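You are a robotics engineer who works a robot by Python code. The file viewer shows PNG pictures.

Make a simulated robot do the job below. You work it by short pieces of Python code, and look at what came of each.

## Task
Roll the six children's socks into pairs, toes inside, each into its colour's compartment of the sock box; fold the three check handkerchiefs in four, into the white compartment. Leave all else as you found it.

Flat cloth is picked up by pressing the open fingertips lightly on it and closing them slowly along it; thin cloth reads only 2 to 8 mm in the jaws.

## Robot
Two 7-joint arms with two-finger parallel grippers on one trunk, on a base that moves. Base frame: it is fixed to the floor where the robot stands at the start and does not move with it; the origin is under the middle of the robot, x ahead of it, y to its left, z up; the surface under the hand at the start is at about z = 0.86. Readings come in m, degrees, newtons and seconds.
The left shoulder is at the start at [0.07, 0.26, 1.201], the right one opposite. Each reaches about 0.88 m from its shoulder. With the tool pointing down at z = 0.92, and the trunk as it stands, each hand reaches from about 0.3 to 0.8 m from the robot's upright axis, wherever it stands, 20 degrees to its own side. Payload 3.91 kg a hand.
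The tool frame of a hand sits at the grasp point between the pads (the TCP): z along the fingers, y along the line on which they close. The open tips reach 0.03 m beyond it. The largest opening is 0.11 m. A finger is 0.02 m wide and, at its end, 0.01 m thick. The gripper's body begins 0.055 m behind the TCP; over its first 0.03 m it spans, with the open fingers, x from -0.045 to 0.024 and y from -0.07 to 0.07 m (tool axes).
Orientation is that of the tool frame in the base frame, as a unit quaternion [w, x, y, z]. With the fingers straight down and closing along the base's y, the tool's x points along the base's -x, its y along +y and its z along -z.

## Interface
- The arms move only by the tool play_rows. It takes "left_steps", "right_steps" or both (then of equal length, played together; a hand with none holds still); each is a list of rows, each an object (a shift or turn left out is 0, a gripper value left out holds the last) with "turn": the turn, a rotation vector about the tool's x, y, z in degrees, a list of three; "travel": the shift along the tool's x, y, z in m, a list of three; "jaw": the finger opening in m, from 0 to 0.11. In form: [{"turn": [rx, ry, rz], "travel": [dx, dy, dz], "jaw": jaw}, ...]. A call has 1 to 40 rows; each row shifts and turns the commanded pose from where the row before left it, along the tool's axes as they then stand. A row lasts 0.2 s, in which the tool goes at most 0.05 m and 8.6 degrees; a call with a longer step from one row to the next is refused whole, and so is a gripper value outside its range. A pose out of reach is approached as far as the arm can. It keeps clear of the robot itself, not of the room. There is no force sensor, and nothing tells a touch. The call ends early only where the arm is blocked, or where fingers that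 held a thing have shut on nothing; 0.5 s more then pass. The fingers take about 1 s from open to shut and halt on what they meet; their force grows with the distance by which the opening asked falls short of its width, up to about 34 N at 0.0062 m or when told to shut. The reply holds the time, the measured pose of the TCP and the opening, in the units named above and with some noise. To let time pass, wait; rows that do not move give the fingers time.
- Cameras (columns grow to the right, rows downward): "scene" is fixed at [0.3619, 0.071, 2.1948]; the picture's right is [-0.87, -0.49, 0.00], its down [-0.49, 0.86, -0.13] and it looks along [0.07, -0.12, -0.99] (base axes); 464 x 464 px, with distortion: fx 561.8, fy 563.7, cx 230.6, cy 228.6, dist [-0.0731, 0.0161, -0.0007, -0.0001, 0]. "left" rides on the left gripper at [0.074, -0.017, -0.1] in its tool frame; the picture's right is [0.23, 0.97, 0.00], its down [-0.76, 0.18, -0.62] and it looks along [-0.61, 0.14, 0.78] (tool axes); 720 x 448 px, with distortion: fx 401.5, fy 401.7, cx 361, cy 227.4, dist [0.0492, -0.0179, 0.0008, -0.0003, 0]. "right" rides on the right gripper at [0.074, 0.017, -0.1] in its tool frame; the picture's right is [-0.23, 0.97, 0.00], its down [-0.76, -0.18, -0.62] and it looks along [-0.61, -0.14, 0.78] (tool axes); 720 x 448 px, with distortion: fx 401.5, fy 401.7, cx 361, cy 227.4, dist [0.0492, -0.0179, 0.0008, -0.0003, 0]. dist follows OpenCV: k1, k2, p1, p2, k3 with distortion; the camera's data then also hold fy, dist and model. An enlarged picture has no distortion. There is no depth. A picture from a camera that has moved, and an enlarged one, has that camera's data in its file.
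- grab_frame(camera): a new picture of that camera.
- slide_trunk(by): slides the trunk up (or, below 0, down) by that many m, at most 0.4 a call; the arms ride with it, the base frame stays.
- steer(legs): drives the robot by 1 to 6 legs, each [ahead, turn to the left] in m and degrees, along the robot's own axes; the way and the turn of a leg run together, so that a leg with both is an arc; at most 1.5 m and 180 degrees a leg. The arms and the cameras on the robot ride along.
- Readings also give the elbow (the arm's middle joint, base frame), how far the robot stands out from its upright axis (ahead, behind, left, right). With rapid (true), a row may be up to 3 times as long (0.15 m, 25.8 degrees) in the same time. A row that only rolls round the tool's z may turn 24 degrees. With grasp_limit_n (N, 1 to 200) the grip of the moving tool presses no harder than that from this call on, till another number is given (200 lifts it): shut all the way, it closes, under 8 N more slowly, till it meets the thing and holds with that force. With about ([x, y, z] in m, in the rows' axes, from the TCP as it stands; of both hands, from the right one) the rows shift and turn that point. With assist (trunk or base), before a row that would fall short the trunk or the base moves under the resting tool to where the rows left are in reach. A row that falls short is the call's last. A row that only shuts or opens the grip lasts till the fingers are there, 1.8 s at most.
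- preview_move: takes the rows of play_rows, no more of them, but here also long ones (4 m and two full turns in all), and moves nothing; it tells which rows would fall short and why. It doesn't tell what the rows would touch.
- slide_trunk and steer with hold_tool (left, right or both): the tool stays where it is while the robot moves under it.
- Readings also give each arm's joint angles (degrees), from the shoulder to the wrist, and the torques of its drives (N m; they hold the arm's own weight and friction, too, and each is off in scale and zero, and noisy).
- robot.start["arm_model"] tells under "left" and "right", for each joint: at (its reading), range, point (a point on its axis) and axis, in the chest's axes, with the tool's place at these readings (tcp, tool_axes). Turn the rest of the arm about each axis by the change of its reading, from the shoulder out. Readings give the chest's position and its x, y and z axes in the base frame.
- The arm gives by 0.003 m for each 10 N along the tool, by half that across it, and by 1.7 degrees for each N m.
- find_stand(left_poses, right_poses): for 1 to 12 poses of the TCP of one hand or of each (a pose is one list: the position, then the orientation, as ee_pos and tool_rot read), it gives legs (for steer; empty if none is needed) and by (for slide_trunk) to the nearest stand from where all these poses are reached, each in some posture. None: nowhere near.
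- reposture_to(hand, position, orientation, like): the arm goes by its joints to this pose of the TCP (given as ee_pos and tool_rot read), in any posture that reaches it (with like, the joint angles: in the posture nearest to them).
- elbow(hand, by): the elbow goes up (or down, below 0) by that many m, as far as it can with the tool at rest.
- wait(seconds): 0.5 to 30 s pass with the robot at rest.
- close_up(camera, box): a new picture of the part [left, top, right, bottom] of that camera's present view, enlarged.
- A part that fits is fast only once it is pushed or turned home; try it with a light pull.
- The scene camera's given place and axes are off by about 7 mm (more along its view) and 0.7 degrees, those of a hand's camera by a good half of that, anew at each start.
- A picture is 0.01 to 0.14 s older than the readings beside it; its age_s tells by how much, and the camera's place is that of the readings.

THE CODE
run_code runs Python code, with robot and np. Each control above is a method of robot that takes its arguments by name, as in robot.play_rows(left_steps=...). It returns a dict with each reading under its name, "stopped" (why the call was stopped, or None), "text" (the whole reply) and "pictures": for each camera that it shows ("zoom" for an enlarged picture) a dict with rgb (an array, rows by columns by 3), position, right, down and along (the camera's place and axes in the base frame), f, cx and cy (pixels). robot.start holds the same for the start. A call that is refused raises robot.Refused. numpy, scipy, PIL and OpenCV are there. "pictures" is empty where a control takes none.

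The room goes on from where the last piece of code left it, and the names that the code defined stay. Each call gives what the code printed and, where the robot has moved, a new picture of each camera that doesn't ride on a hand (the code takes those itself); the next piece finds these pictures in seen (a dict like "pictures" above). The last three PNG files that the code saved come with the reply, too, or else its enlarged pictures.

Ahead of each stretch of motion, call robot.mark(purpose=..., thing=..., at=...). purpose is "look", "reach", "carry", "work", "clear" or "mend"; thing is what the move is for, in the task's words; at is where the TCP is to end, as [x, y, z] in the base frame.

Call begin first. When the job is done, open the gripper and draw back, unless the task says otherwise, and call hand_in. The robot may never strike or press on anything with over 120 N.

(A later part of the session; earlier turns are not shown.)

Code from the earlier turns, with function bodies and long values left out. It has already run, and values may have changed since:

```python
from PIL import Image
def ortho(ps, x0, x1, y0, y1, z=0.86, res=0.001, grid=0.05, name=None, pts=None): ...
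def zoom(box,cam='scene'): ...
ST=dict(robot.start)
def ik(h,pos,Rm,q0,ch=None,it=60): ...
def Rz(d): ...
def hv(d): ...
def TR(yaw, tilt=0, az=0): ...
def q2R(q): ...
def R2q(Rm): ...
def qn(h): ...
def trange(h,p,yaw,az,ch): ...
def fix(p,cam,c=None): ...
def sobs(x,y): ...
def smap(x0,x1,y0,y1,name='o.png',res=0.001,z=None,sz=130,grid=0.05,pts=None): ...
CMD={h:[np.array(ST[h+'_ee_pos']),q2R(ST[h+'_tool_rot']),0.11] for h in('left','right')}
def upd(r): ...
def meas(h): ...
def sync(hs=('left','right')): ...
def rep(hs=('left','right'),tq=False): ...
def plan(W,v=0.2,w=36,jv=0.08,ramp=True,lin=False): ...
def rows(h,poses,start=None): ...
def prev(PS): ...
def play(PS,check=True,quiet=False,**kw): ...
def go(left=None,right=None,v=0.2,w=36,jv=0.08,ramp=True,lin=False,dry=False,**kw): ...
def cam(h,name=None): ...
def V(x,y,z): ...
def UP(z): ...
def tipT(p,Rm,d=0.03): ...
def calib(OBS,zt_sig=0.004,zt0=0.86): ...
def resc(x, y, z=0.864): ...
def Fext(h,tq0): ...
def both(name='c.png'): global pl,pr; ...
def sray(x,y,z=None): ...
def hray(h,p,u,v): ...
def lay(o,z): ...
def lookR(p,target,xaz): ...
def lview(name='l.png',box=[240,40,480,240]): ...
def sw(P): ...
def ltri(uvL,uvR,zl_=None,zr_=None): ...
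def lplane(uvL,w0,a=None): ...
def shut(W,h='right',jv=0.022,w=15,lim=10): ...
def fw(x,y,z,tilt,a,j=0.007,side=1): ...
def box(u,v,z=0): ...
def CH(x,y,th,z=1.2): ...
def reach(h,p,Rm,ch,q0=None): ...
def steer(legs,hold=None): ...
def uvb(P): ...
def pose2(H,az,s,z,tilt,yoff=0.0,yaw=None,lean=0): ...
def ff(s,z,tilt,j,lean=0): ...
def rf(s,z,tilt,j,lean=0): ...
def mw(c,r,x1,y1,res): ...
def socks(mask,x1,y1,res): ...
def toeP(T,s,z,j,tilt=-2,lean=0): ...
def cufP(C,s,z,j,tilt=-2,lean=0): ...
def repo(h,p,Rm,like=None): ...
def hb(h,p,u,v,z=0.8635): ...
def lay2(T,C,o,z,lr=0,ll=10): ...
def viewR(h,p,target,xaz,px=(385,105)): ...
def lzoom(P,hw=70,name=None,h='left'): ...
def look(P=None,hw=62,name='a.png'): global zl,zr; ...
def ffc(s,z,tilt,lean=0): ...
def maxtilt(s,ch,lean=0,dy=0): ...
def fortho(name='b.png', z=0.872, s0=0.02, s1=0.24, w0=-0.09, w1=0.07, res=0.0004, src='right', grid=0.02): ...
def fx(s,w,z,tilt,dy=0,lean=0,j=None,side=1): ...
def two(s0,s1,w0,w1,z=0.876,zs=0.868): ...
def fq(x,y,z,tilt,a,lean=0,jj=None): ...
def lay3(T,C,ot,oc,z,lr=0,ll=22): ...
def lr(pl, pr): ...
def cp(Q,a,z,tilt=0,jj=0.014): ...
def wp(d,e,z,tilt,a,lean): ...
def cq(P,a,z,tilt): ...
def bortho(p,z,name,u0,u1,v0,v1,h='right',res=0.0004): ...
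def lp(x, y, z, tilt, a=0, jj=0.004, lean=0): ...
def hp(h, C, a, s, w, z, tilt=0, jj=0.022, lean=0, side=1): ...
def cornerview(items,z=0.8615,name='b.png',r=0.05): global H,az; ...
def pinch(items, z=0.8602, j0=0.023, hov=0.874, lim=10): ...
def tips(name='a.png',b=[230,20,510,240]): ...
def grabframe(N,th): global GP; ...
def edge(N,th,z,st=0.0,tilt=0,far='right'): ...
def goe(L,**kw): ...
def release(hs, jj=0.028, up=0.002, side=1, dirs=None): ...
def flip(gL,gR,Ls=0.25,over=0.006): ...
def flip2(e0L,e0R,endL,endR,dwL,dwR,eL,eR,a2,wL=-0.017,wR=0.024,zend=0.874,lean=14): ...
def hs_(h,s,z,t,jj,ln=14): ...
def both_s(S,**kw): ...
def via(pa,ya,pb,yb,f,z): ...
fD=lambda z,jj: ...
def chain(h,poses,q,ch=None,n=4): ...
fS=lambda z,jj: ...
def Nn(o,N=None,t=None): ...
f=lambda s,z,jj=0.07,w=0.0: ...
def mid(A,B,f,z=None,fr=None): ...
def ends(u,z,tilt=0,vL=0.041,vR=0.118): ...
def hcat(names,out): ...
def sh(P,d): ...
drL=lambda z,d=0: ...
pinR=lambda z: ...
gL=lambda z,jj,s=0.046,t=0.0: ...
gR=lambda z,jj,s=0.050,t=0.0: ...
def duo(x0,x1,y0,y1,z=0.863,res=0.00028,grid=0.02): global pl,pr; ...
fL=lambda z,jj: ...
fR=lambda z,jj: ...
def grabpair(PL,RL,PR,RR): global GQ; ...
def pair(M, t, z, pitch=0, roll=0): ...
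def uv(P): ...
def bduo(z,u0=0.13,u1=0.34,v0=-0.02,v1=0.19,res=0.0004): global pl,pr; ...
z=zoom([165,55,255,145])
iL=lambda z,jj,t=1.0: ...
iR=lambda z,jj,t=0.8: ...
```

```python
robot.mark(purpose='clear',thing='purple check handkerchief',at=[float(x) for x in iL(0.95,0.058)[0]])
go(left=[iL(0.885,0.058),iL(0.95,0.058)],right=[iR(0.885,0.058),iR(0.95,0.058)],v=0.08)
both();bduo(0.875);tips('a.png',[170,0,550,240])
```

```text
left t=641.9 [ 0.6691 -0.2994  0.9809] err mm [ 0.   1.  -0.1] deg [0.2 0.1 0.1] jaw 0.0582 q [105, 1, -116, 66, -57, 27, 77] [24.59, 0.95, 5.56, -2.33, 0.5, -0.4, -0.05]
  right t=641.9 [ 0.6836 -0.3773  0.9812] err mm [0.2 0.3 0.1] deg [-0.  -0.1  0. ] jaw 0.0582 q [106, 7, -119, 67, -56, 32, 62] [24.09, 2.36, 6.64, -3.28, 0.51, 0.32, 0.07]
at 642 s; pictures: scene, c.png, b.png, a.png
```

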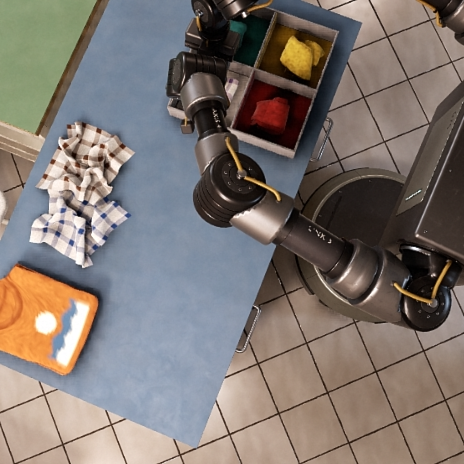

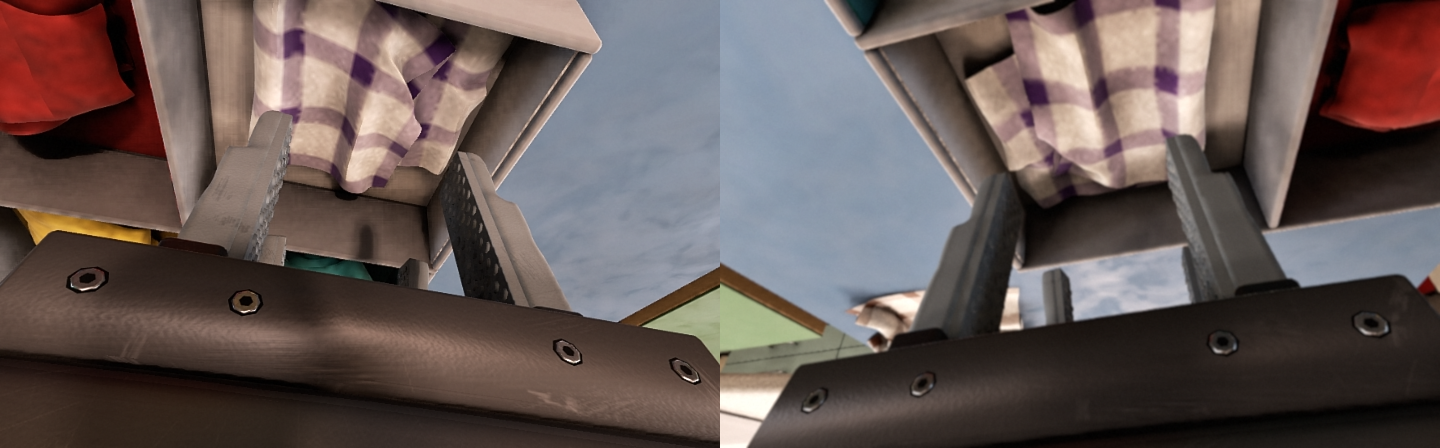

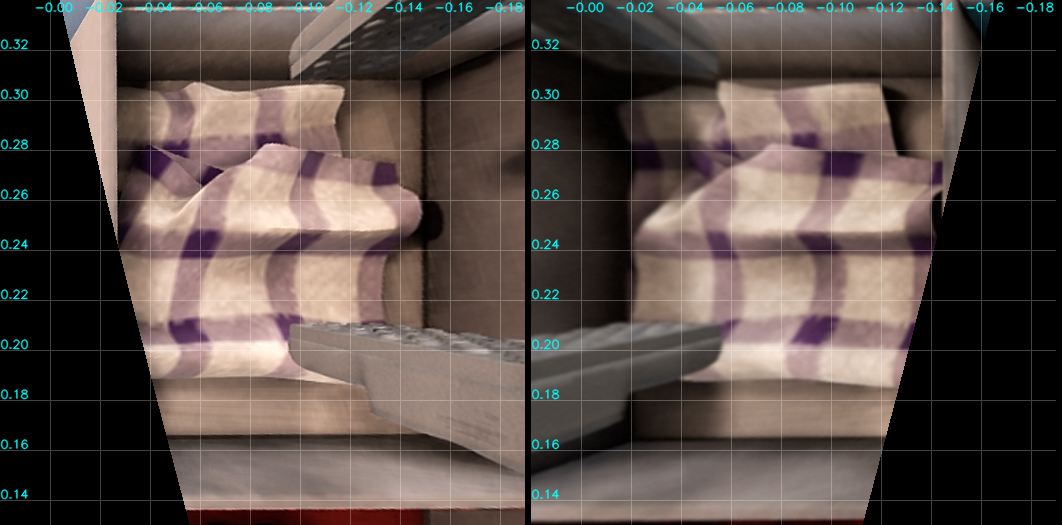

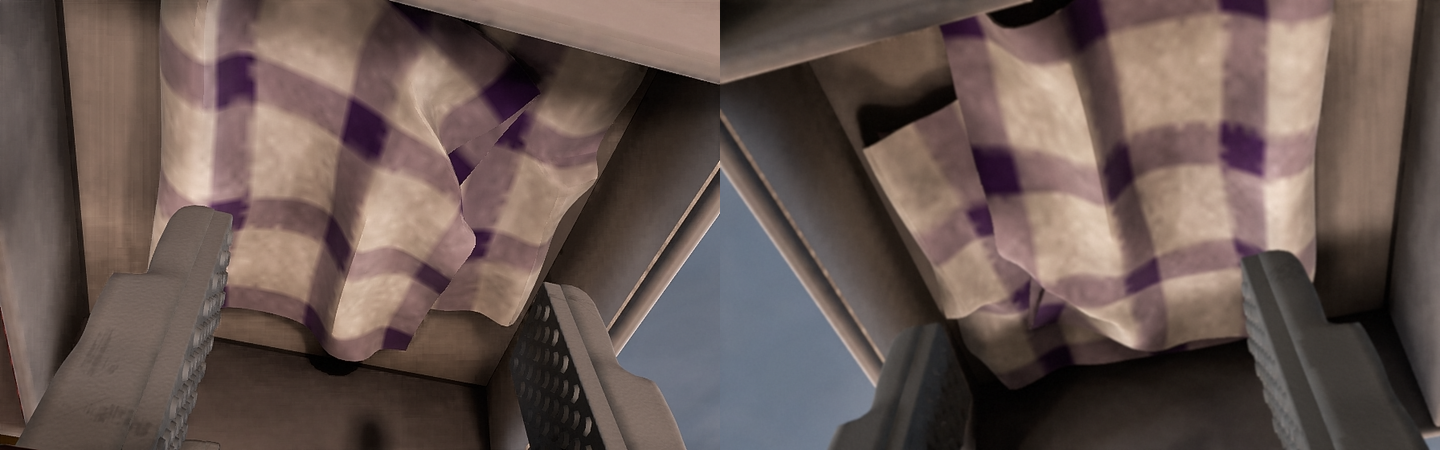

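```python
def sL(u,z,v=0.050,jj=0.002): return hp('left',box(u,v),188.2,0,0,z+0.0024,0,jj,14,0)
def sR(u,z,v=0.112,jj=0.002): return hp('right',box(u,v),188.2,0,0,z+0.0024,0,jj,-14,0)
robot.mark(purpose='work',thing='purple check handkerchief',at=[float(x) for x in sL(0.27,0.87)[0]])
S=[(0.222,0.915,0.012),(0.214,0.89,0.002),(0.218,0.873,0.002),(0.232,0.8702,0.002),(0.262,0.8702,0.002)]
go(left=[sL(u,z,jj=j_) for u,z,j_ in S[:2]],right=[sR(u,z,jj=j_) for u,z,j_ in S[:2]],v=0.08,quiet=True)
go(left=[sL(u,z,jj=j_) for u,z,j_ in S[2:]],right=[sR(u,z,jj=j_) for u,z,j_ in S[2:]],v=0.04)
tips('a.png',[160,60,540,300])
```

```text
left t=646.1 [ 0.6854 -0.2979  0.9016] err mm [-0.2  1.1 -0.1] deg [ 0.  -0.1  0.1] jaw 0.0048 q [96, -3, -119, 55, -54, 27, 71] [24.75, -0.4, 5.09, -1.98, 0.48, -0.41, 0.0]
  right t=646.1 [ 0.6972 -0.3741  0.9018] err mm [0.7 0.6 0.1] deg [-0.2  0.  -0. ] jaw 0.0039 q [97, 3, -122, 56, -54, 31, 58] [25.5, 1.54, 5.76, -3.69, 0.6, 0.24, 0.17]
at 646 s; pictures: scene, a.png
```

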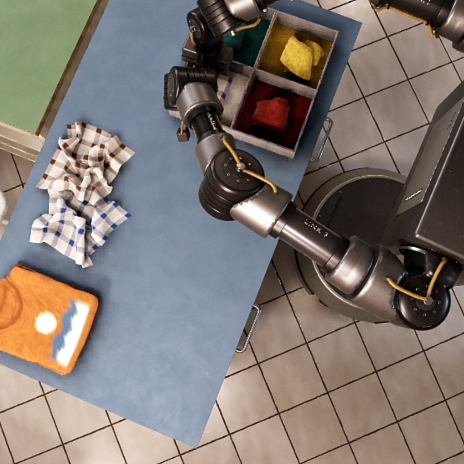

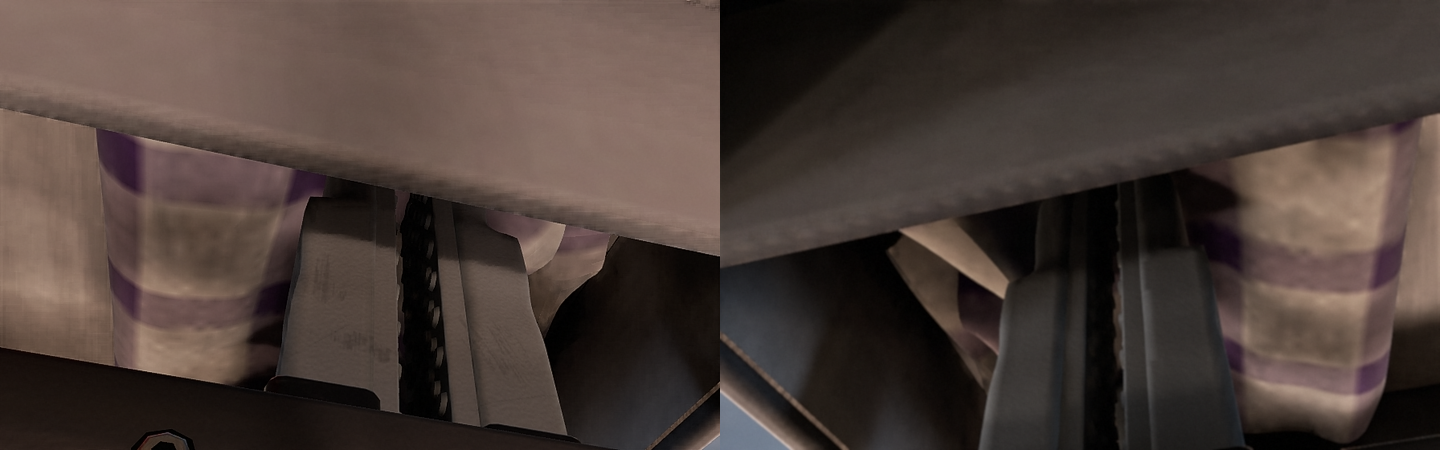

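```python
both();bduo(0.873)
```

```text
at 646 s; pictures: c.png, b.png
```

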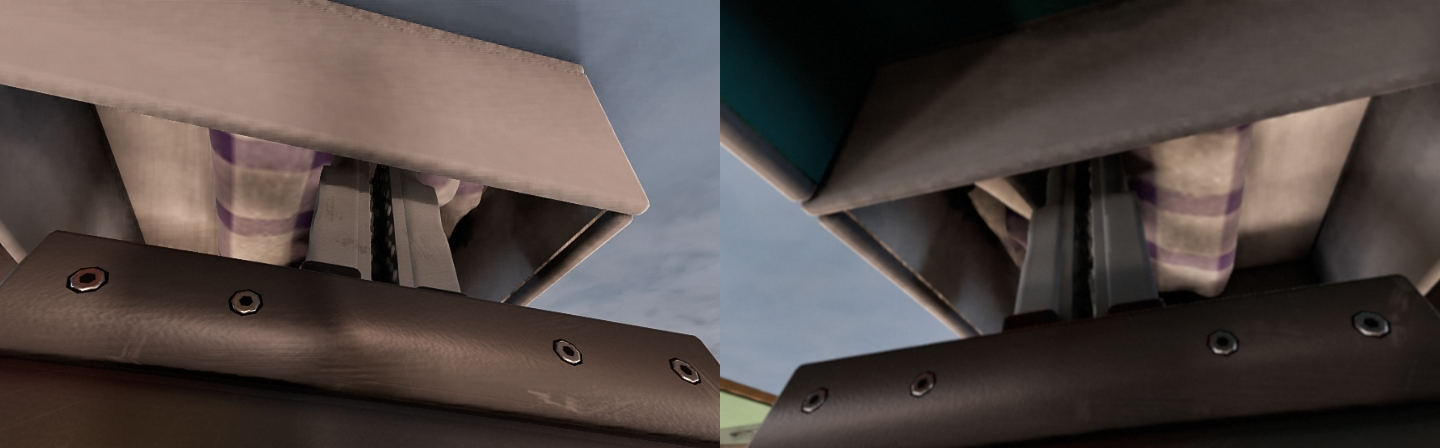

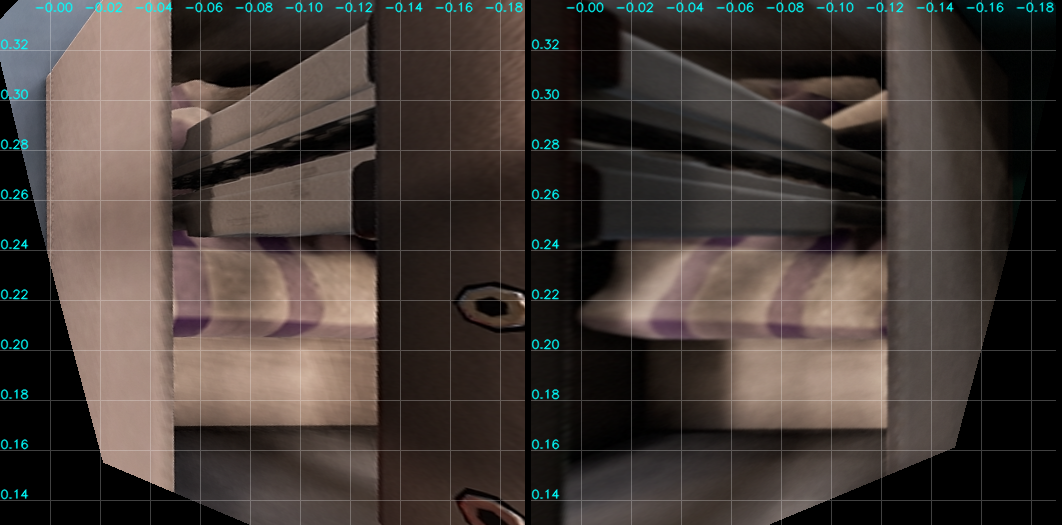

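```python
go(left=[sL(0.248,0.8702)],right=[sR(0.248,0.8702)],v=0.025,quiet=True)
robot.mark(purpose='clear',thing='purple check handkerchief',at=[float(x) for x in sL(0.24,0.96)[0]])
go(left=[sL(0.248,0.895),sL(0.24,0.96)],right=[sR(0.248,0.895),sR(0.24,0.96)],v=0.08)
both();bduo(0.875);tips('a.png',[170,0,550,240])
```

```text
left t=649.8 [ 0.6633 -0.3009  0.9909] err mm [-0.5  1.2 -0.6] deg [ 0.  -0.1  0.1] jaw 0.0048 q [106, 1, -115, 66, -59, 28, 77] [24.01, 0.07, 5.86, -2.51, 0.49, -0.27, -0.04]
  right t=649.8 [ 0.6742 -0.3782  0.9916] err mm [-0.5 -0.3  0.1] deg [-0.2  0.  -0. ] jaw 0.0039 q [107, 7, -118, 69, -58, 32, 63] [23.99, 1.62, 6.53, -4.41, 0.43, 0.32, 0.02]
at 650 s; pictures: scene, c.png, b.png, a.png
```

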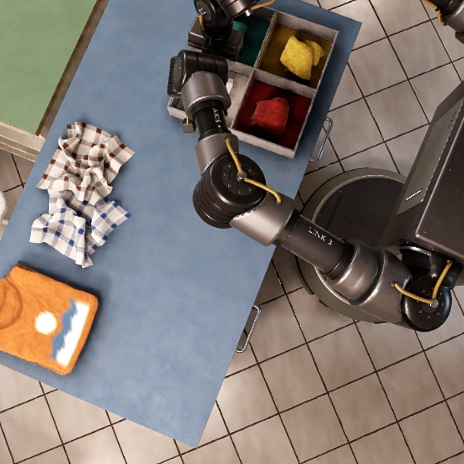

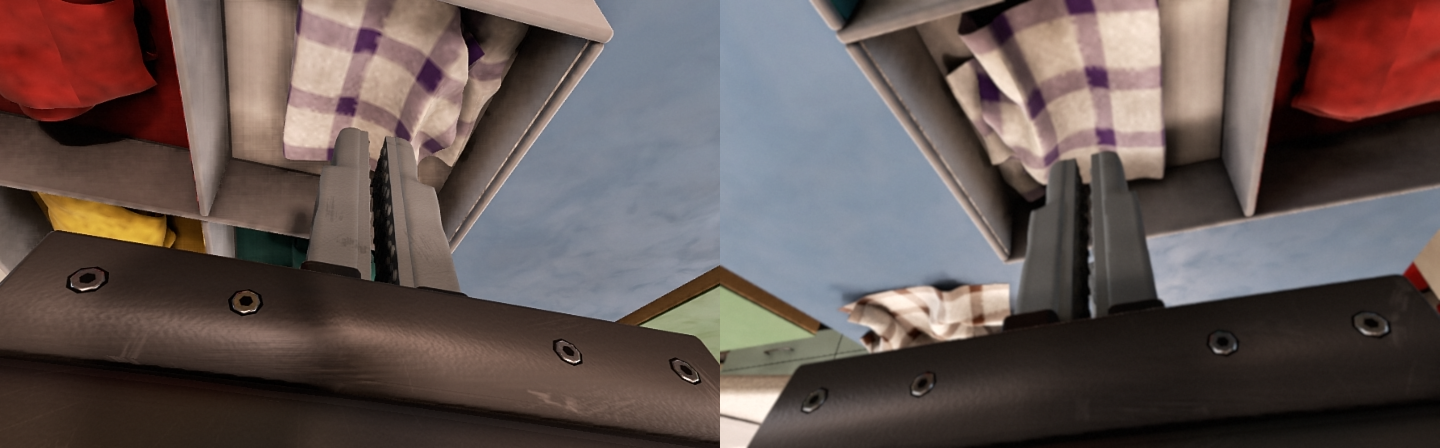

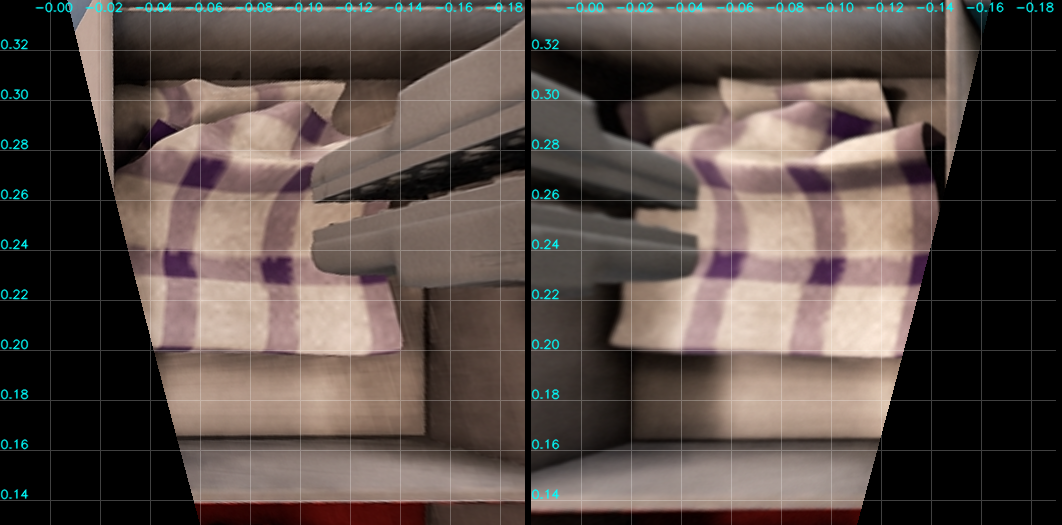

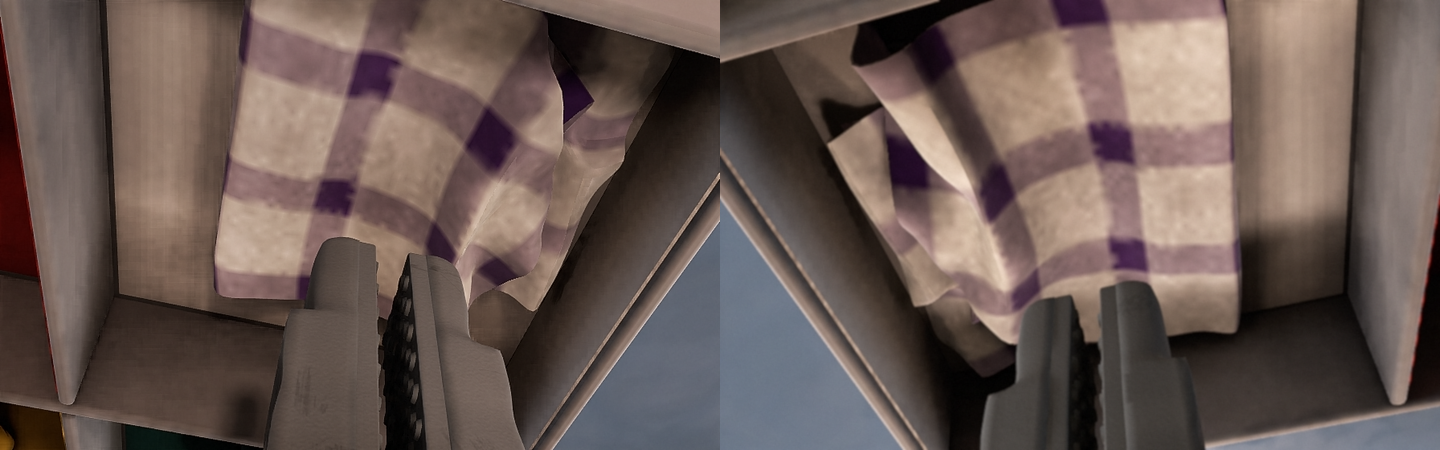

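```python
smap(0.66,0.99,-0.18,0.22,'o.png',res=0.0005,sz=80,z=0.866,grid=0.02)
print(ST['robot x, y, heading'],ST['chest position'])
```

```text
[0.0405, -0.3476, 3.6] [0.0445, -0.347, 1.2022]
at 650 s; pictures: o.png
```

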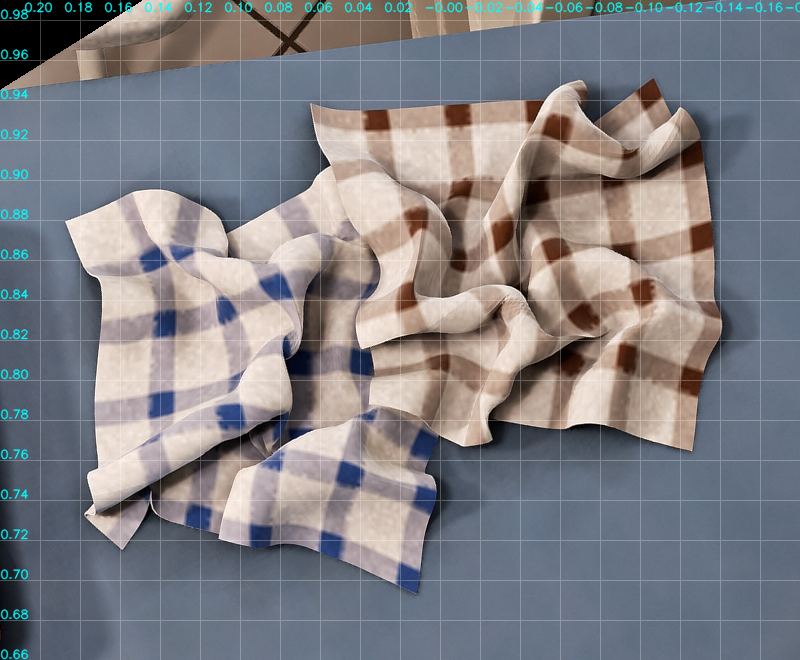

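```python
Pp=(0.788,-0.052)
A=[x.copy() if hasattr(x,'copy') else x for x in CMD['left']]
B=lp(Pp[0],Pp[1],0.885,24,0)
W=[mid(A,B,0.45,0.995),mid(A,B,0.92,0.945),B]
robot.mark(purpose='reach',thing='brown check handkerchief',at=[float(x) for x in lp(*Pp,0.8612,24)[0]])
chain('left',[B,lp(*Pp,0.861,24),lp(0.6,-0.07,0.861,17),lp(0.42,-0.085,0.861,10)],ST['left_joint angles'])
go(left=W,v=0.18,w=36)
pl=cam('left','a.png');ortho([fix(pl,'left')],0.72,0.86,-0.15,0.03,z=0.863,res=0.0003,grid=0.02,name='b.png')
```

```text
left [ 0.785 -0.052  0.916] [92, 18, -110, 51, -56, 0, 34] 
   left [ 0.785 -0.052  0.892] [87, 18, -100, 48, -58, -6, 27] 
   left [ 0.601 -0.07   0.893] [93, 34, -106, 102, -67, -16, 62] 
   left [ 0.425 -0.085  0.892] [100, 35, -117, 137, -70, -20, 96] 
  left t=652.8 [ 0.7841 -0.0506  0.9169] err mm [-0.8  1.4  0.4] deg [-0.2 -0.2  0. ] jaw 0.0048 q [98, 16, -126, 56, -46, 8, 45] [26.67, -0.66, 4.94, -2.62, 0.56, -0.73, 0.02]
at 653 s; pictures: scene, a.png, b.png
```

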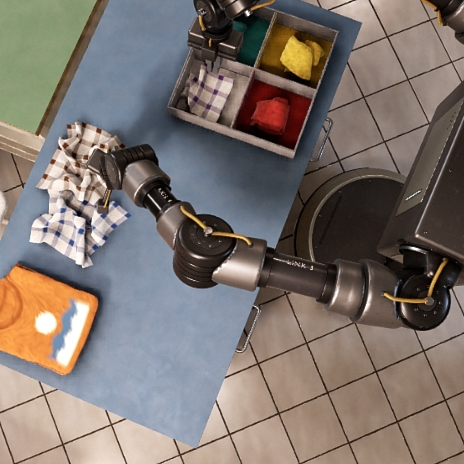

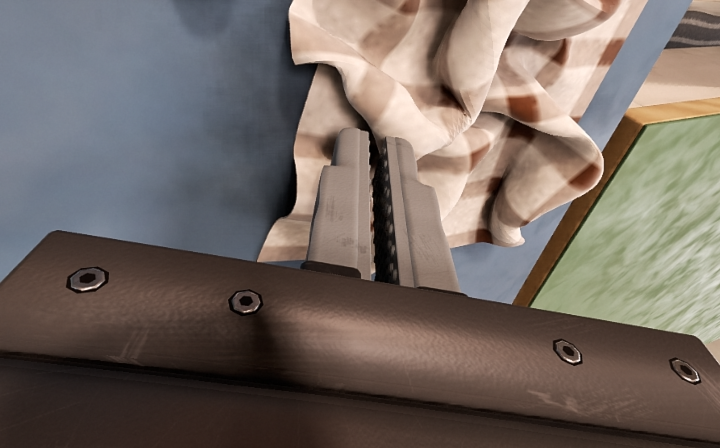

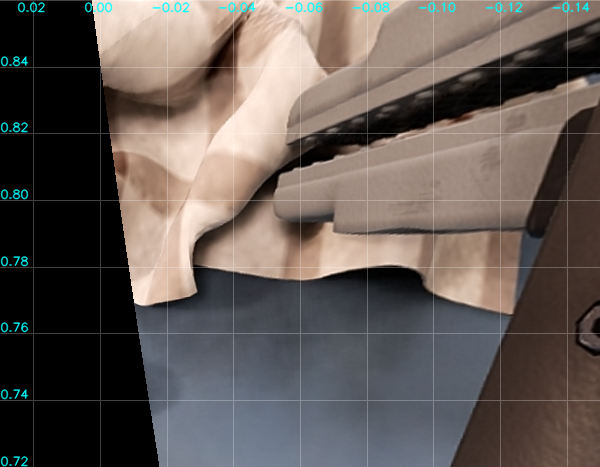

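```python
go(left=[lp(*Pp,0.8606,24)],v=0.05)
robot.mark(purpose='work',thing='brown check handkerchief',at=[float(x) for x in lp(0.6,-0.075,0.8606,18)[0]])
go(left=[lp(0.72,-0.062,0.8606,22),lp(0.60,-0.075,0.8606,18)],v=0.09)
pl=cam('left','a.png')
smap(0.55,0.99,-0.24,0.22,'o.png',res=0.0007,sz=100,z=0.866,grid=0.05)
```

```text
left t=654.0 [ 0.7838 -0.0511  0.8939] err mm [-1.1  0.9  1.8] deg [-0.1 -0.3 -0. ] jaw 0.0045 q [95, 16, -126, 55, -45, 7, 44] [24.61, -1.45, 4.46, -1.61, 0.4, -0.36, 0.0]
  left t=656.9 [ 0.5992 -0.075   0.8938] err mm [-1.   0.   1.6] deg [-0.1 -0.3  0.1] jaw 0.0045 q [102, 31, -120, 105, -57, -13, 68] [19.97, -1.16, 5.76, -0.18, 0.12, -0.43, -0.09]
at 657 s; pictures: scene, a.png, o.png
```

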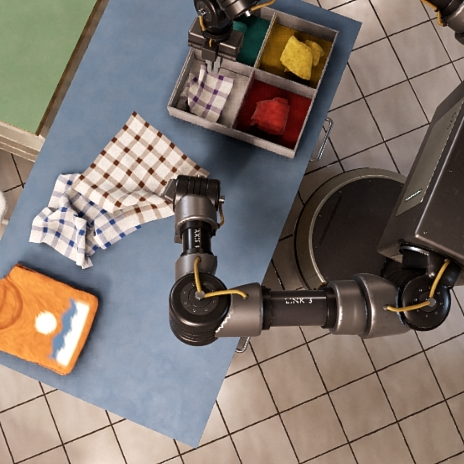

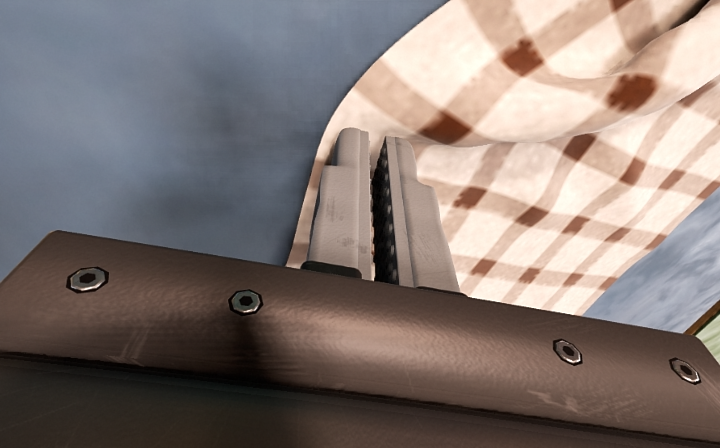

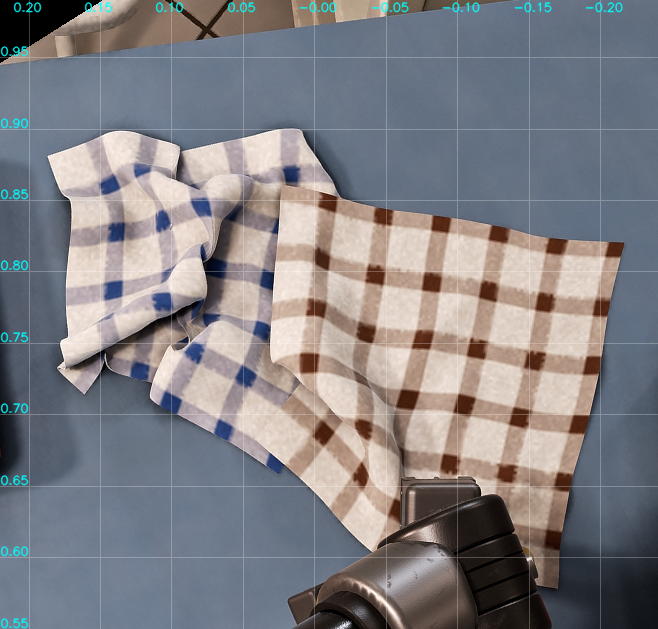

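```python
robot.mark(purpose='work',thing='brown check handkerchief',at=[float(x) for x in lp(0.43,-0.075,0.8606,11)[0]])
go(left=[lp(0.52,-0.066,0.8606,15),lp(0.43,-0.075,0.8606,11)],v=0.09,quiet=True)
go(left=[lp(0.43,-0.075,0.90,8)],v=0.08)
pl=cam('left','a.png')
smap(0.35,0.93,-0.28,0.22,'o.png',res=0.0007,sz=100,z=0.863,grid=0.05)
```

```text
left t=660.5 [ 0.435  -0.0752  0.9311] err mm [-0.7 -0.2  0. ] deg [-0.1 -0.2  0.2] jaw 0.0048 q [109, 36, -120, 137, -67, -11, 93] [17.89, -1.95, 5.92, 0.84, -0.07, -0.5, -0.03]
at 661 s; pictures: scene, a.png, o.png
```

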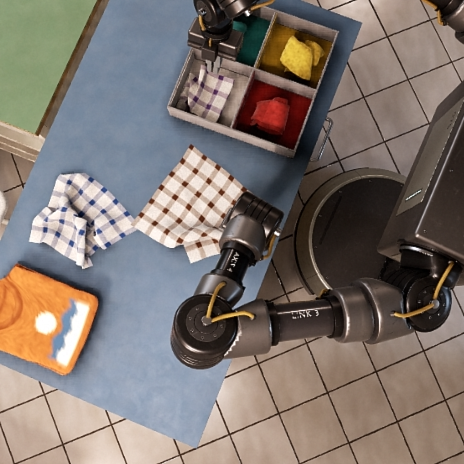

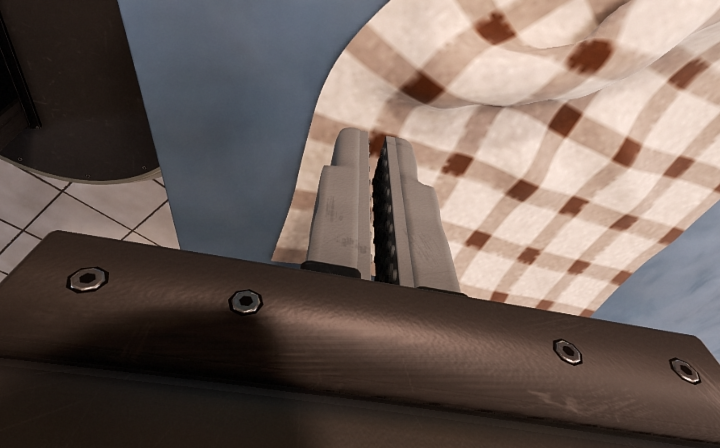

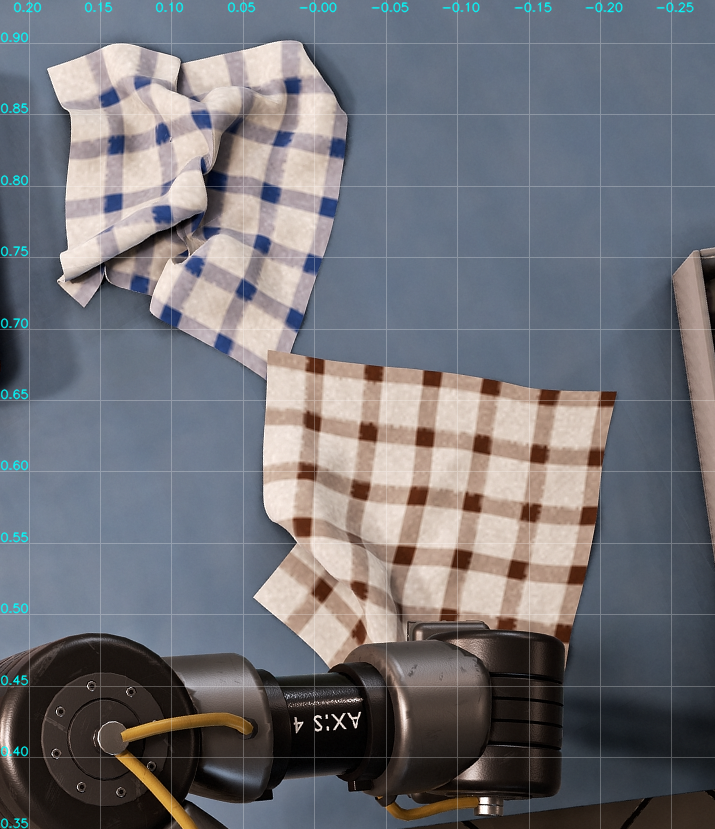

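```python
robot.mark(purpose='reach',thing='brown check handkerchief',at=[0.624,-0.10,0.99])
steer([[0,26.0]],hold='left')
smap(0.35,0.80,-0.46,0.06,'o.png',res=0.0006,sz=90,z=0.866,grid=0.05)
both()
```

```text
steer None [0.0462, -0.3477, 30.0] [0.0444, -0.3466, 1.2022]
  left t=665.4 [ 0.4341 -0.0738  0.9311] err mm [-1.6  1.2  0. ] deg [-0.1  0.1  0.6] jaw 0.0048 q [104, 7, -112, 109, -63, 0, 72] 
  right t=665.4 [ 0.6237 -0.0969  0.9915] err mm [-51. 281.  -0.] deg [-0.4  0.  26.4] jaw 0.0039 q [107, 7, -118, 68, -59, 32, 63]
at 665 s; pictures: scene, o.png, c.png
```

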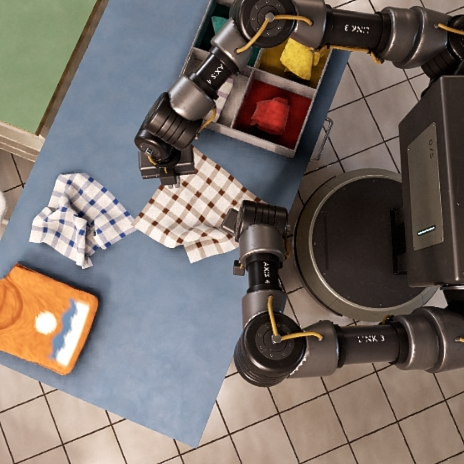

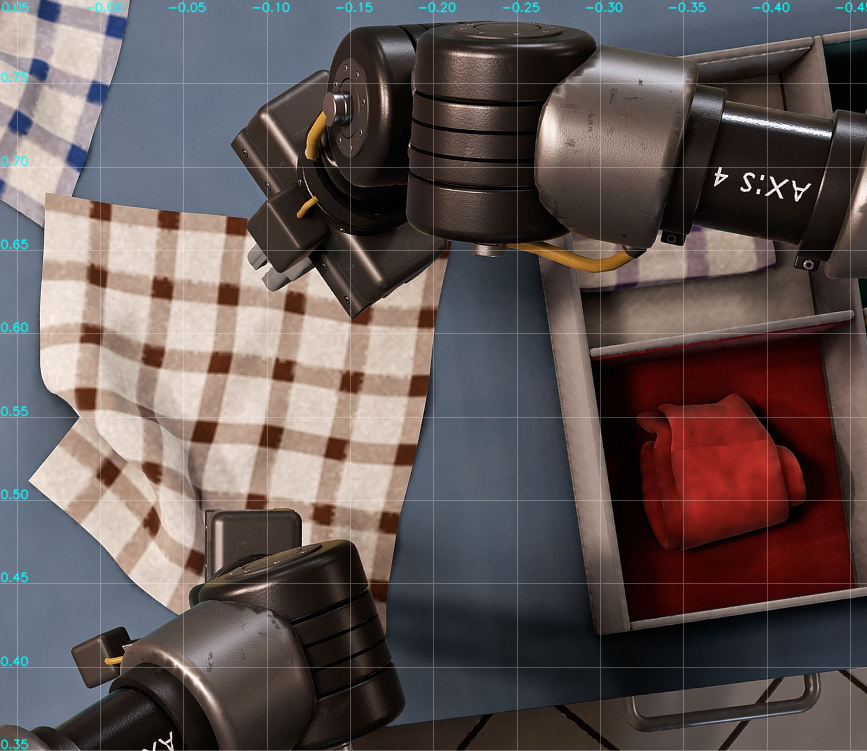

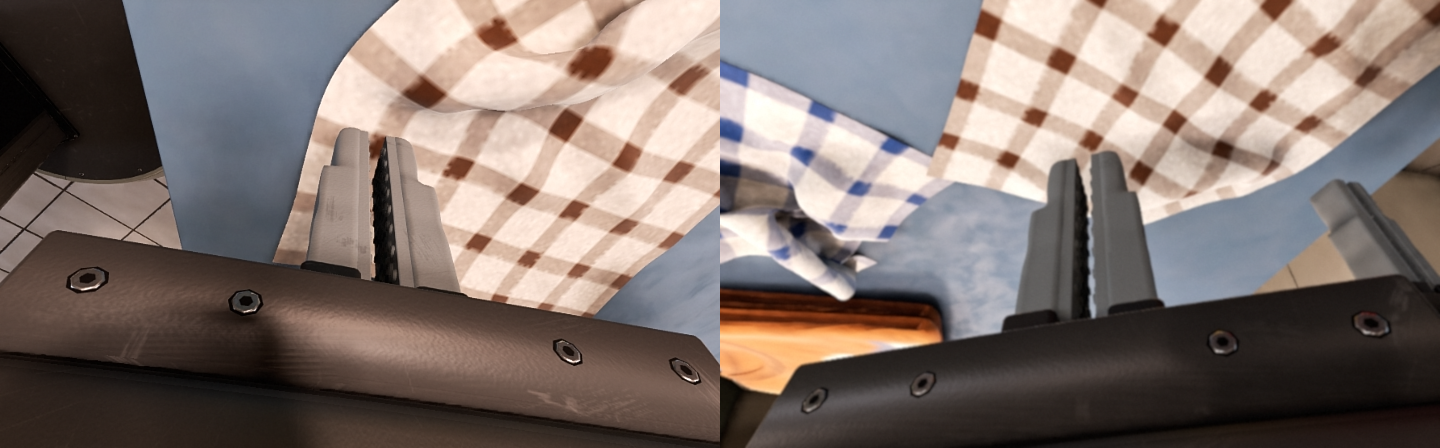

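```python
FL={'left':0,'right':180}
CN=V(0.408,-0.168,0);CF=V(0.655,-0.211,0);aN,aF=74,86
fL=lambda z,jj:hp('left',CN,aN,0.029,0.011,z,0,jj);fR=lambda z,jj:hp('right',CF,aF,0.029,-0.011,z,0,jj)
def cur(h): return [x.copy() if hasattr(x,'copy') else x for x in CMD[h]]
AL,AR=cur('left'),cur('right');BL,BR=fL(0.885,0.023),fR(0.885,0.023)
robot.mark(purpose='reach',thing='brown check handkerchief',at=[float(x) for x in BL[0]])
go(left=[mid(AL,BL,0.7,0.932),BL],right=[mid(AR,BR,0.7,0.955),BR],v=0.15,w=40)
cornerview([('left',CN,aN),('right',CF,aF)],z=0.8615)
```

```text
left t=668.8 [ 0.4234 -0.1536  0.9151] err mm [0.  0.6 0.1] deg [ 0.1 -0.  -0.1] jaw 0.0235 q [100, -4, -108, 102, -70, 6, 150] [19.57, 1.18, 6.69, 0.2, 0.06, -0.43, -0.12]
  right t=668.8 [ 0.6455 -0.1931  0.9148] err mm [ 0.3 -0.3 -0.2] deg [ 0.1  0.1 -0. ] jaw 0.023 q [105, 12, -127, 80, -58, 20, 13] [22.76, 0.99, 6.23, -4.01, 0.07, 0.14, 0.17]
at 669 s; pictures: scene, b.png
```

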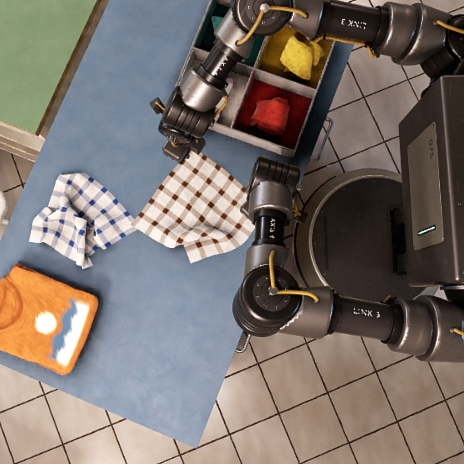

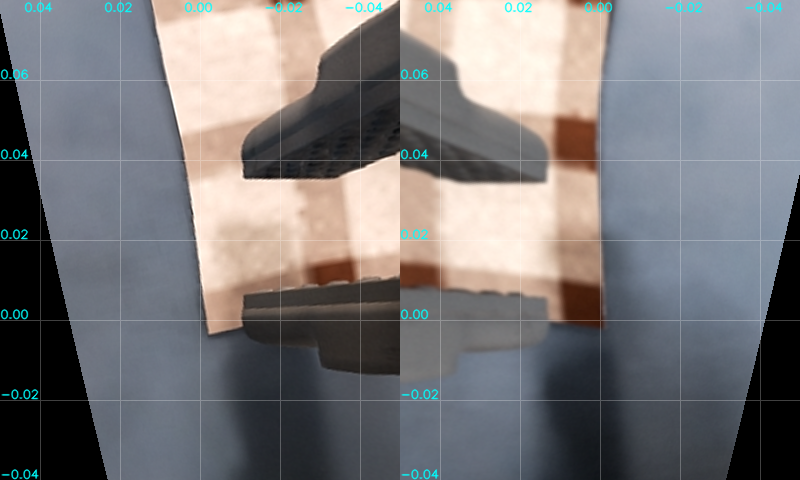

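```python
fL=lambda z,jj:hp('left',CN,aN,0.0275,0.012,z,0,jj);fR=lambda z,jj:hp('right',CF,aF,0.028,-0.0125,z,0,jj)
pinch({'left':fL,'right':fR})
tips('a.png')
```

```text
left t=670.3 [ 0.4231 -0.1558  0.8913] err mm [-0.8  0.1  1.1] deg [ 0.1 -0.1  0. ] jaw 0.0196 q [97, -5, -109, 101, -69, 3, 150] [19.3, 0.15, 5.95, 0.61, 0.07, -0.37, 0.03]
  right t=670.3 [ 0.644  -0.194   0.8914] err mm [ 0.3 -0.3  1.2] deg [ 0.2 -0.  -0. ] jaw 0.023 q [101, 13, -125, 79, -60, 16, 11] [21.92, 1.51, 5.12, -2.55, 0.01, 0.05, 0.09]
  left t=672.8 [ 0.4261 -0.1466  0.8914] err mm [-0.7 -0.8  0.7] deg [-0.1 -0.2 -0.3] jaw 0.0087 q [97, -4, -110, 101, -69, 3, 148] [19.32, 0.27, 5.94, 0.02, -0.15, -0.5, -0.07]
  right t=672.8 [ 0.6438 -0.1838  0.8914] err mm [-0.6 -0.6  0.7] deg [ 0.1 -0.  -0. ] jaw 0.0 q [101, 11, -125, 77, -60, 17, 11] [21.59, 1.67, 5.88, -2.85, 0.19, 0.21, 0.14]
at 673 s; pictures: scene, a.png
```

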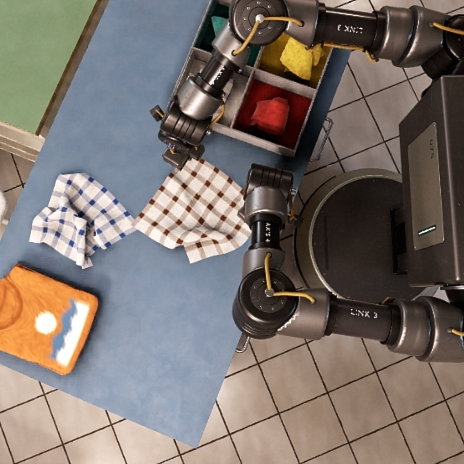

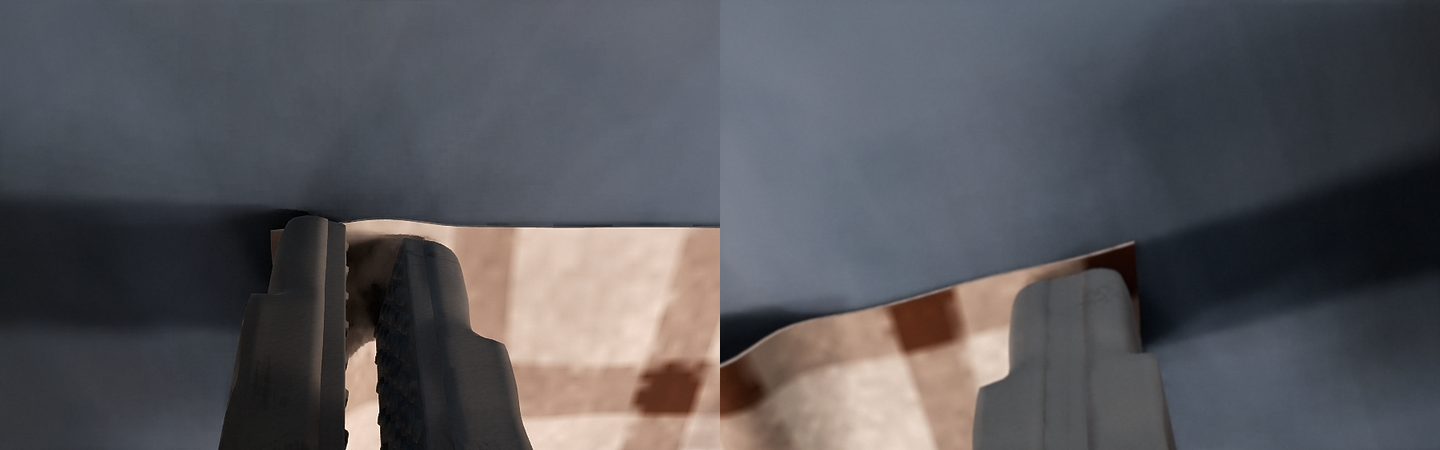

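```python
robot.mark(purpose='mend',thing='brown check handkerchief',at=[float(x) for x in fL(0.8585,0.002)[0]])
fL=lambda z,jj,t=0.3:hp('left',CN,aN,0.0275,0.012,z,t,jj);fR=lambda z,jj,t=0.4:hp('right',CF,aF,0.028,-0.0125,z,t,jj)
CMD['left'][2]=0.009;CMD['right'][2]=0.001
go(left=[fL(0.8604,0.028,0)],right=[fR(0.8604,0.028,0)],jv=0.04,ramp=False,lin=True,grasp_limit_n=25)
tips('a.png')
go(left=[fL(0.8585,0.028)],right=[fR(0.8585,0.028)],v=0.02)
go(left=[fL(0.8585,0.016)],right=[fR(0.8585,0.016)],jv=0.02,ramp=False,lin=True)
tips('b.png')
```

```text
left t=673.9 [ 0.4227 -0.1578  0.8913] err mm [-0.6  0.5  0.9] deg [ 0.1 -0.2 -0.3] jaw 0.0283 q [97, -5, -109, 101, -69, 3, 150] [18.39, -0.6, 6.37, 0.03, 0.27, -0.29, -0.05]
  right t=673.9 [ 0.6429 -0.1958  0.8914] err mm [-0.6  0.4  1. ] deg [ 0.3 -0.1  0.1] jaw 0.028 q [101, 13, -124, 80, -60, 16, 11] [22.35, 1.17, 6.46, -2.44, -0.11, 0.16, 0.19]
  left t=674.4 [ 0.4227 -0.1576  0.8912] err mm [-0.6  0.6  2.6] deg [ 0.2 -0.1 -0.4] jaw 0.0283 q [97, -5, -109, 101, -69, 3, 149] [16.6, -0.78, 4.94, 0.35, 0.19, -0.13, -0.01]
  right t=674.4 [ 0.6431 -0.1956  0.8914] err mm [-0.4  0.4  2.8] deg [ 0.2 -0.1  0.1] jaw 0.0283 q [101, 13, -125, 79, -60, 16, 11] [19.0, 1.59, 4.72, -2.89, 0.06, 0.06, 0.21]
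  left t=675.5 [ 0.4237 -0.1542  0.8913] err mm [-1.3 -1.8  2.8] deg [-0.1 -0.1 -0.1] jaw 0.0143 q [97, -4, -109, 101, -69, 3, 149] [18.17, 0.75, 4.22, 0.0, -0.31, -0.57, 0.0]
  right t=675.5 [ 0.6436 -0.1906  0.8913] err mm [-0.3 -0.6  2.7] deg [ 0.3 -0.  -0. ] jaw 0.0143 q [101, 12, -125, 78, -60, 17, 11] [20.15, 0.89, 5.7, -2.61, 0.32, 0.12, 0.17]
at 675 s; pictures: scene, a.png, b.png
```

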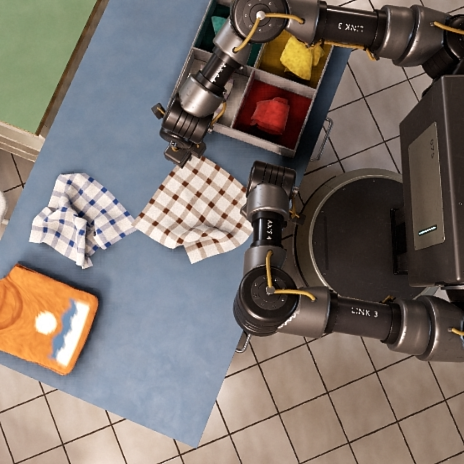

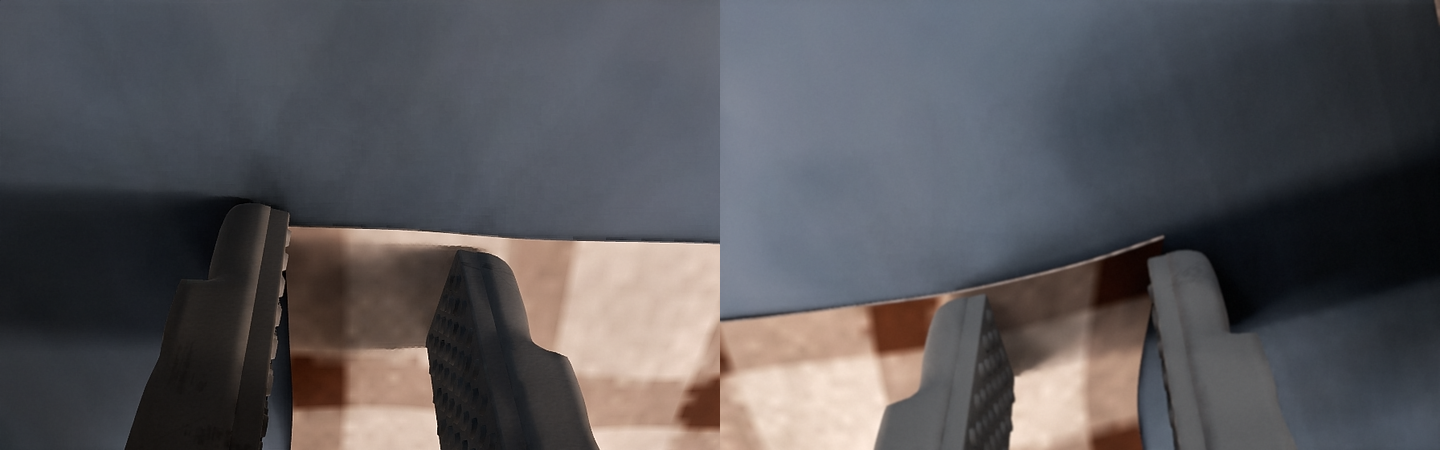

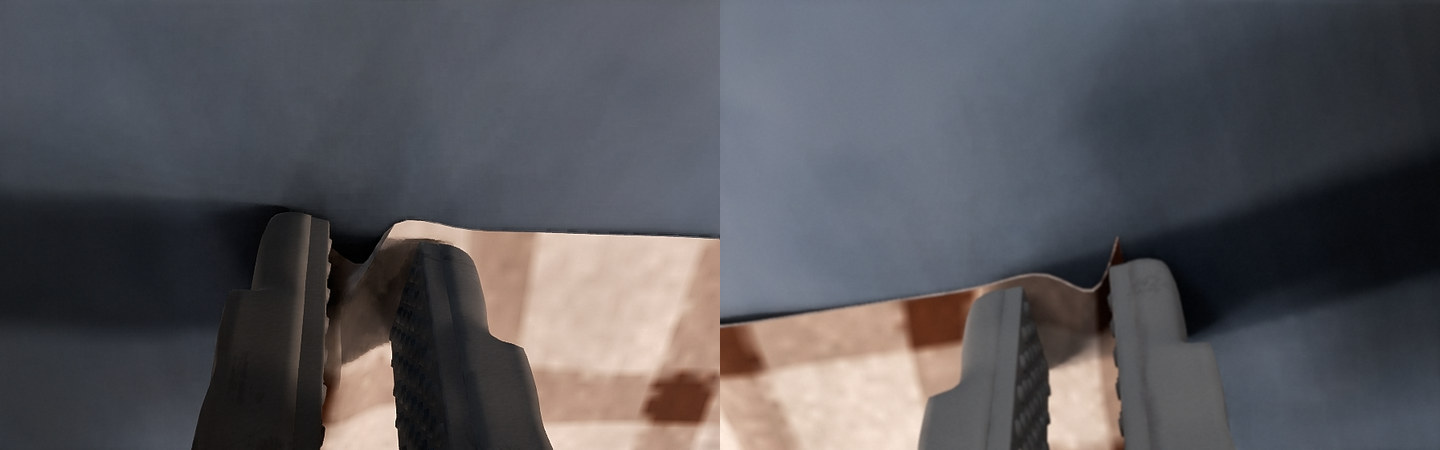

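```python
go(left=[(fL(0.8592,0.002)[0],None,0.0)],right=[(fR(0.8592,0.002)[0],None,0.0)],ramp=False,jv=0.02,v=0.015,grasp_limit_n=20)
tips('a.png')
```

```text
left t=676.9 [ 0.4256 -0.1466  0.8913] err mm [-1.3 -0.9  2.1] deg [-0.1 -0.1 -0.3] jaw 0.002 q [97, -4, -109, 101, -69, 3, 148] [18.48, 0.79, 5.31, -0.03, -0.23, -0.38, -0.08]
  right t=676.9 [ 0.6438 -0.1839  0.8914] err mm [-0.6 -0.9  2.2] deg [ 0.3 -0.   0.1] jaw 0.0 q [101, 11, -124, 76, -60, 18, 10] [20.48, -0.01, 5.52, -3.17, 0.48, -0.04, 0.1]
at 677 s; pictures: scene, a.png
```

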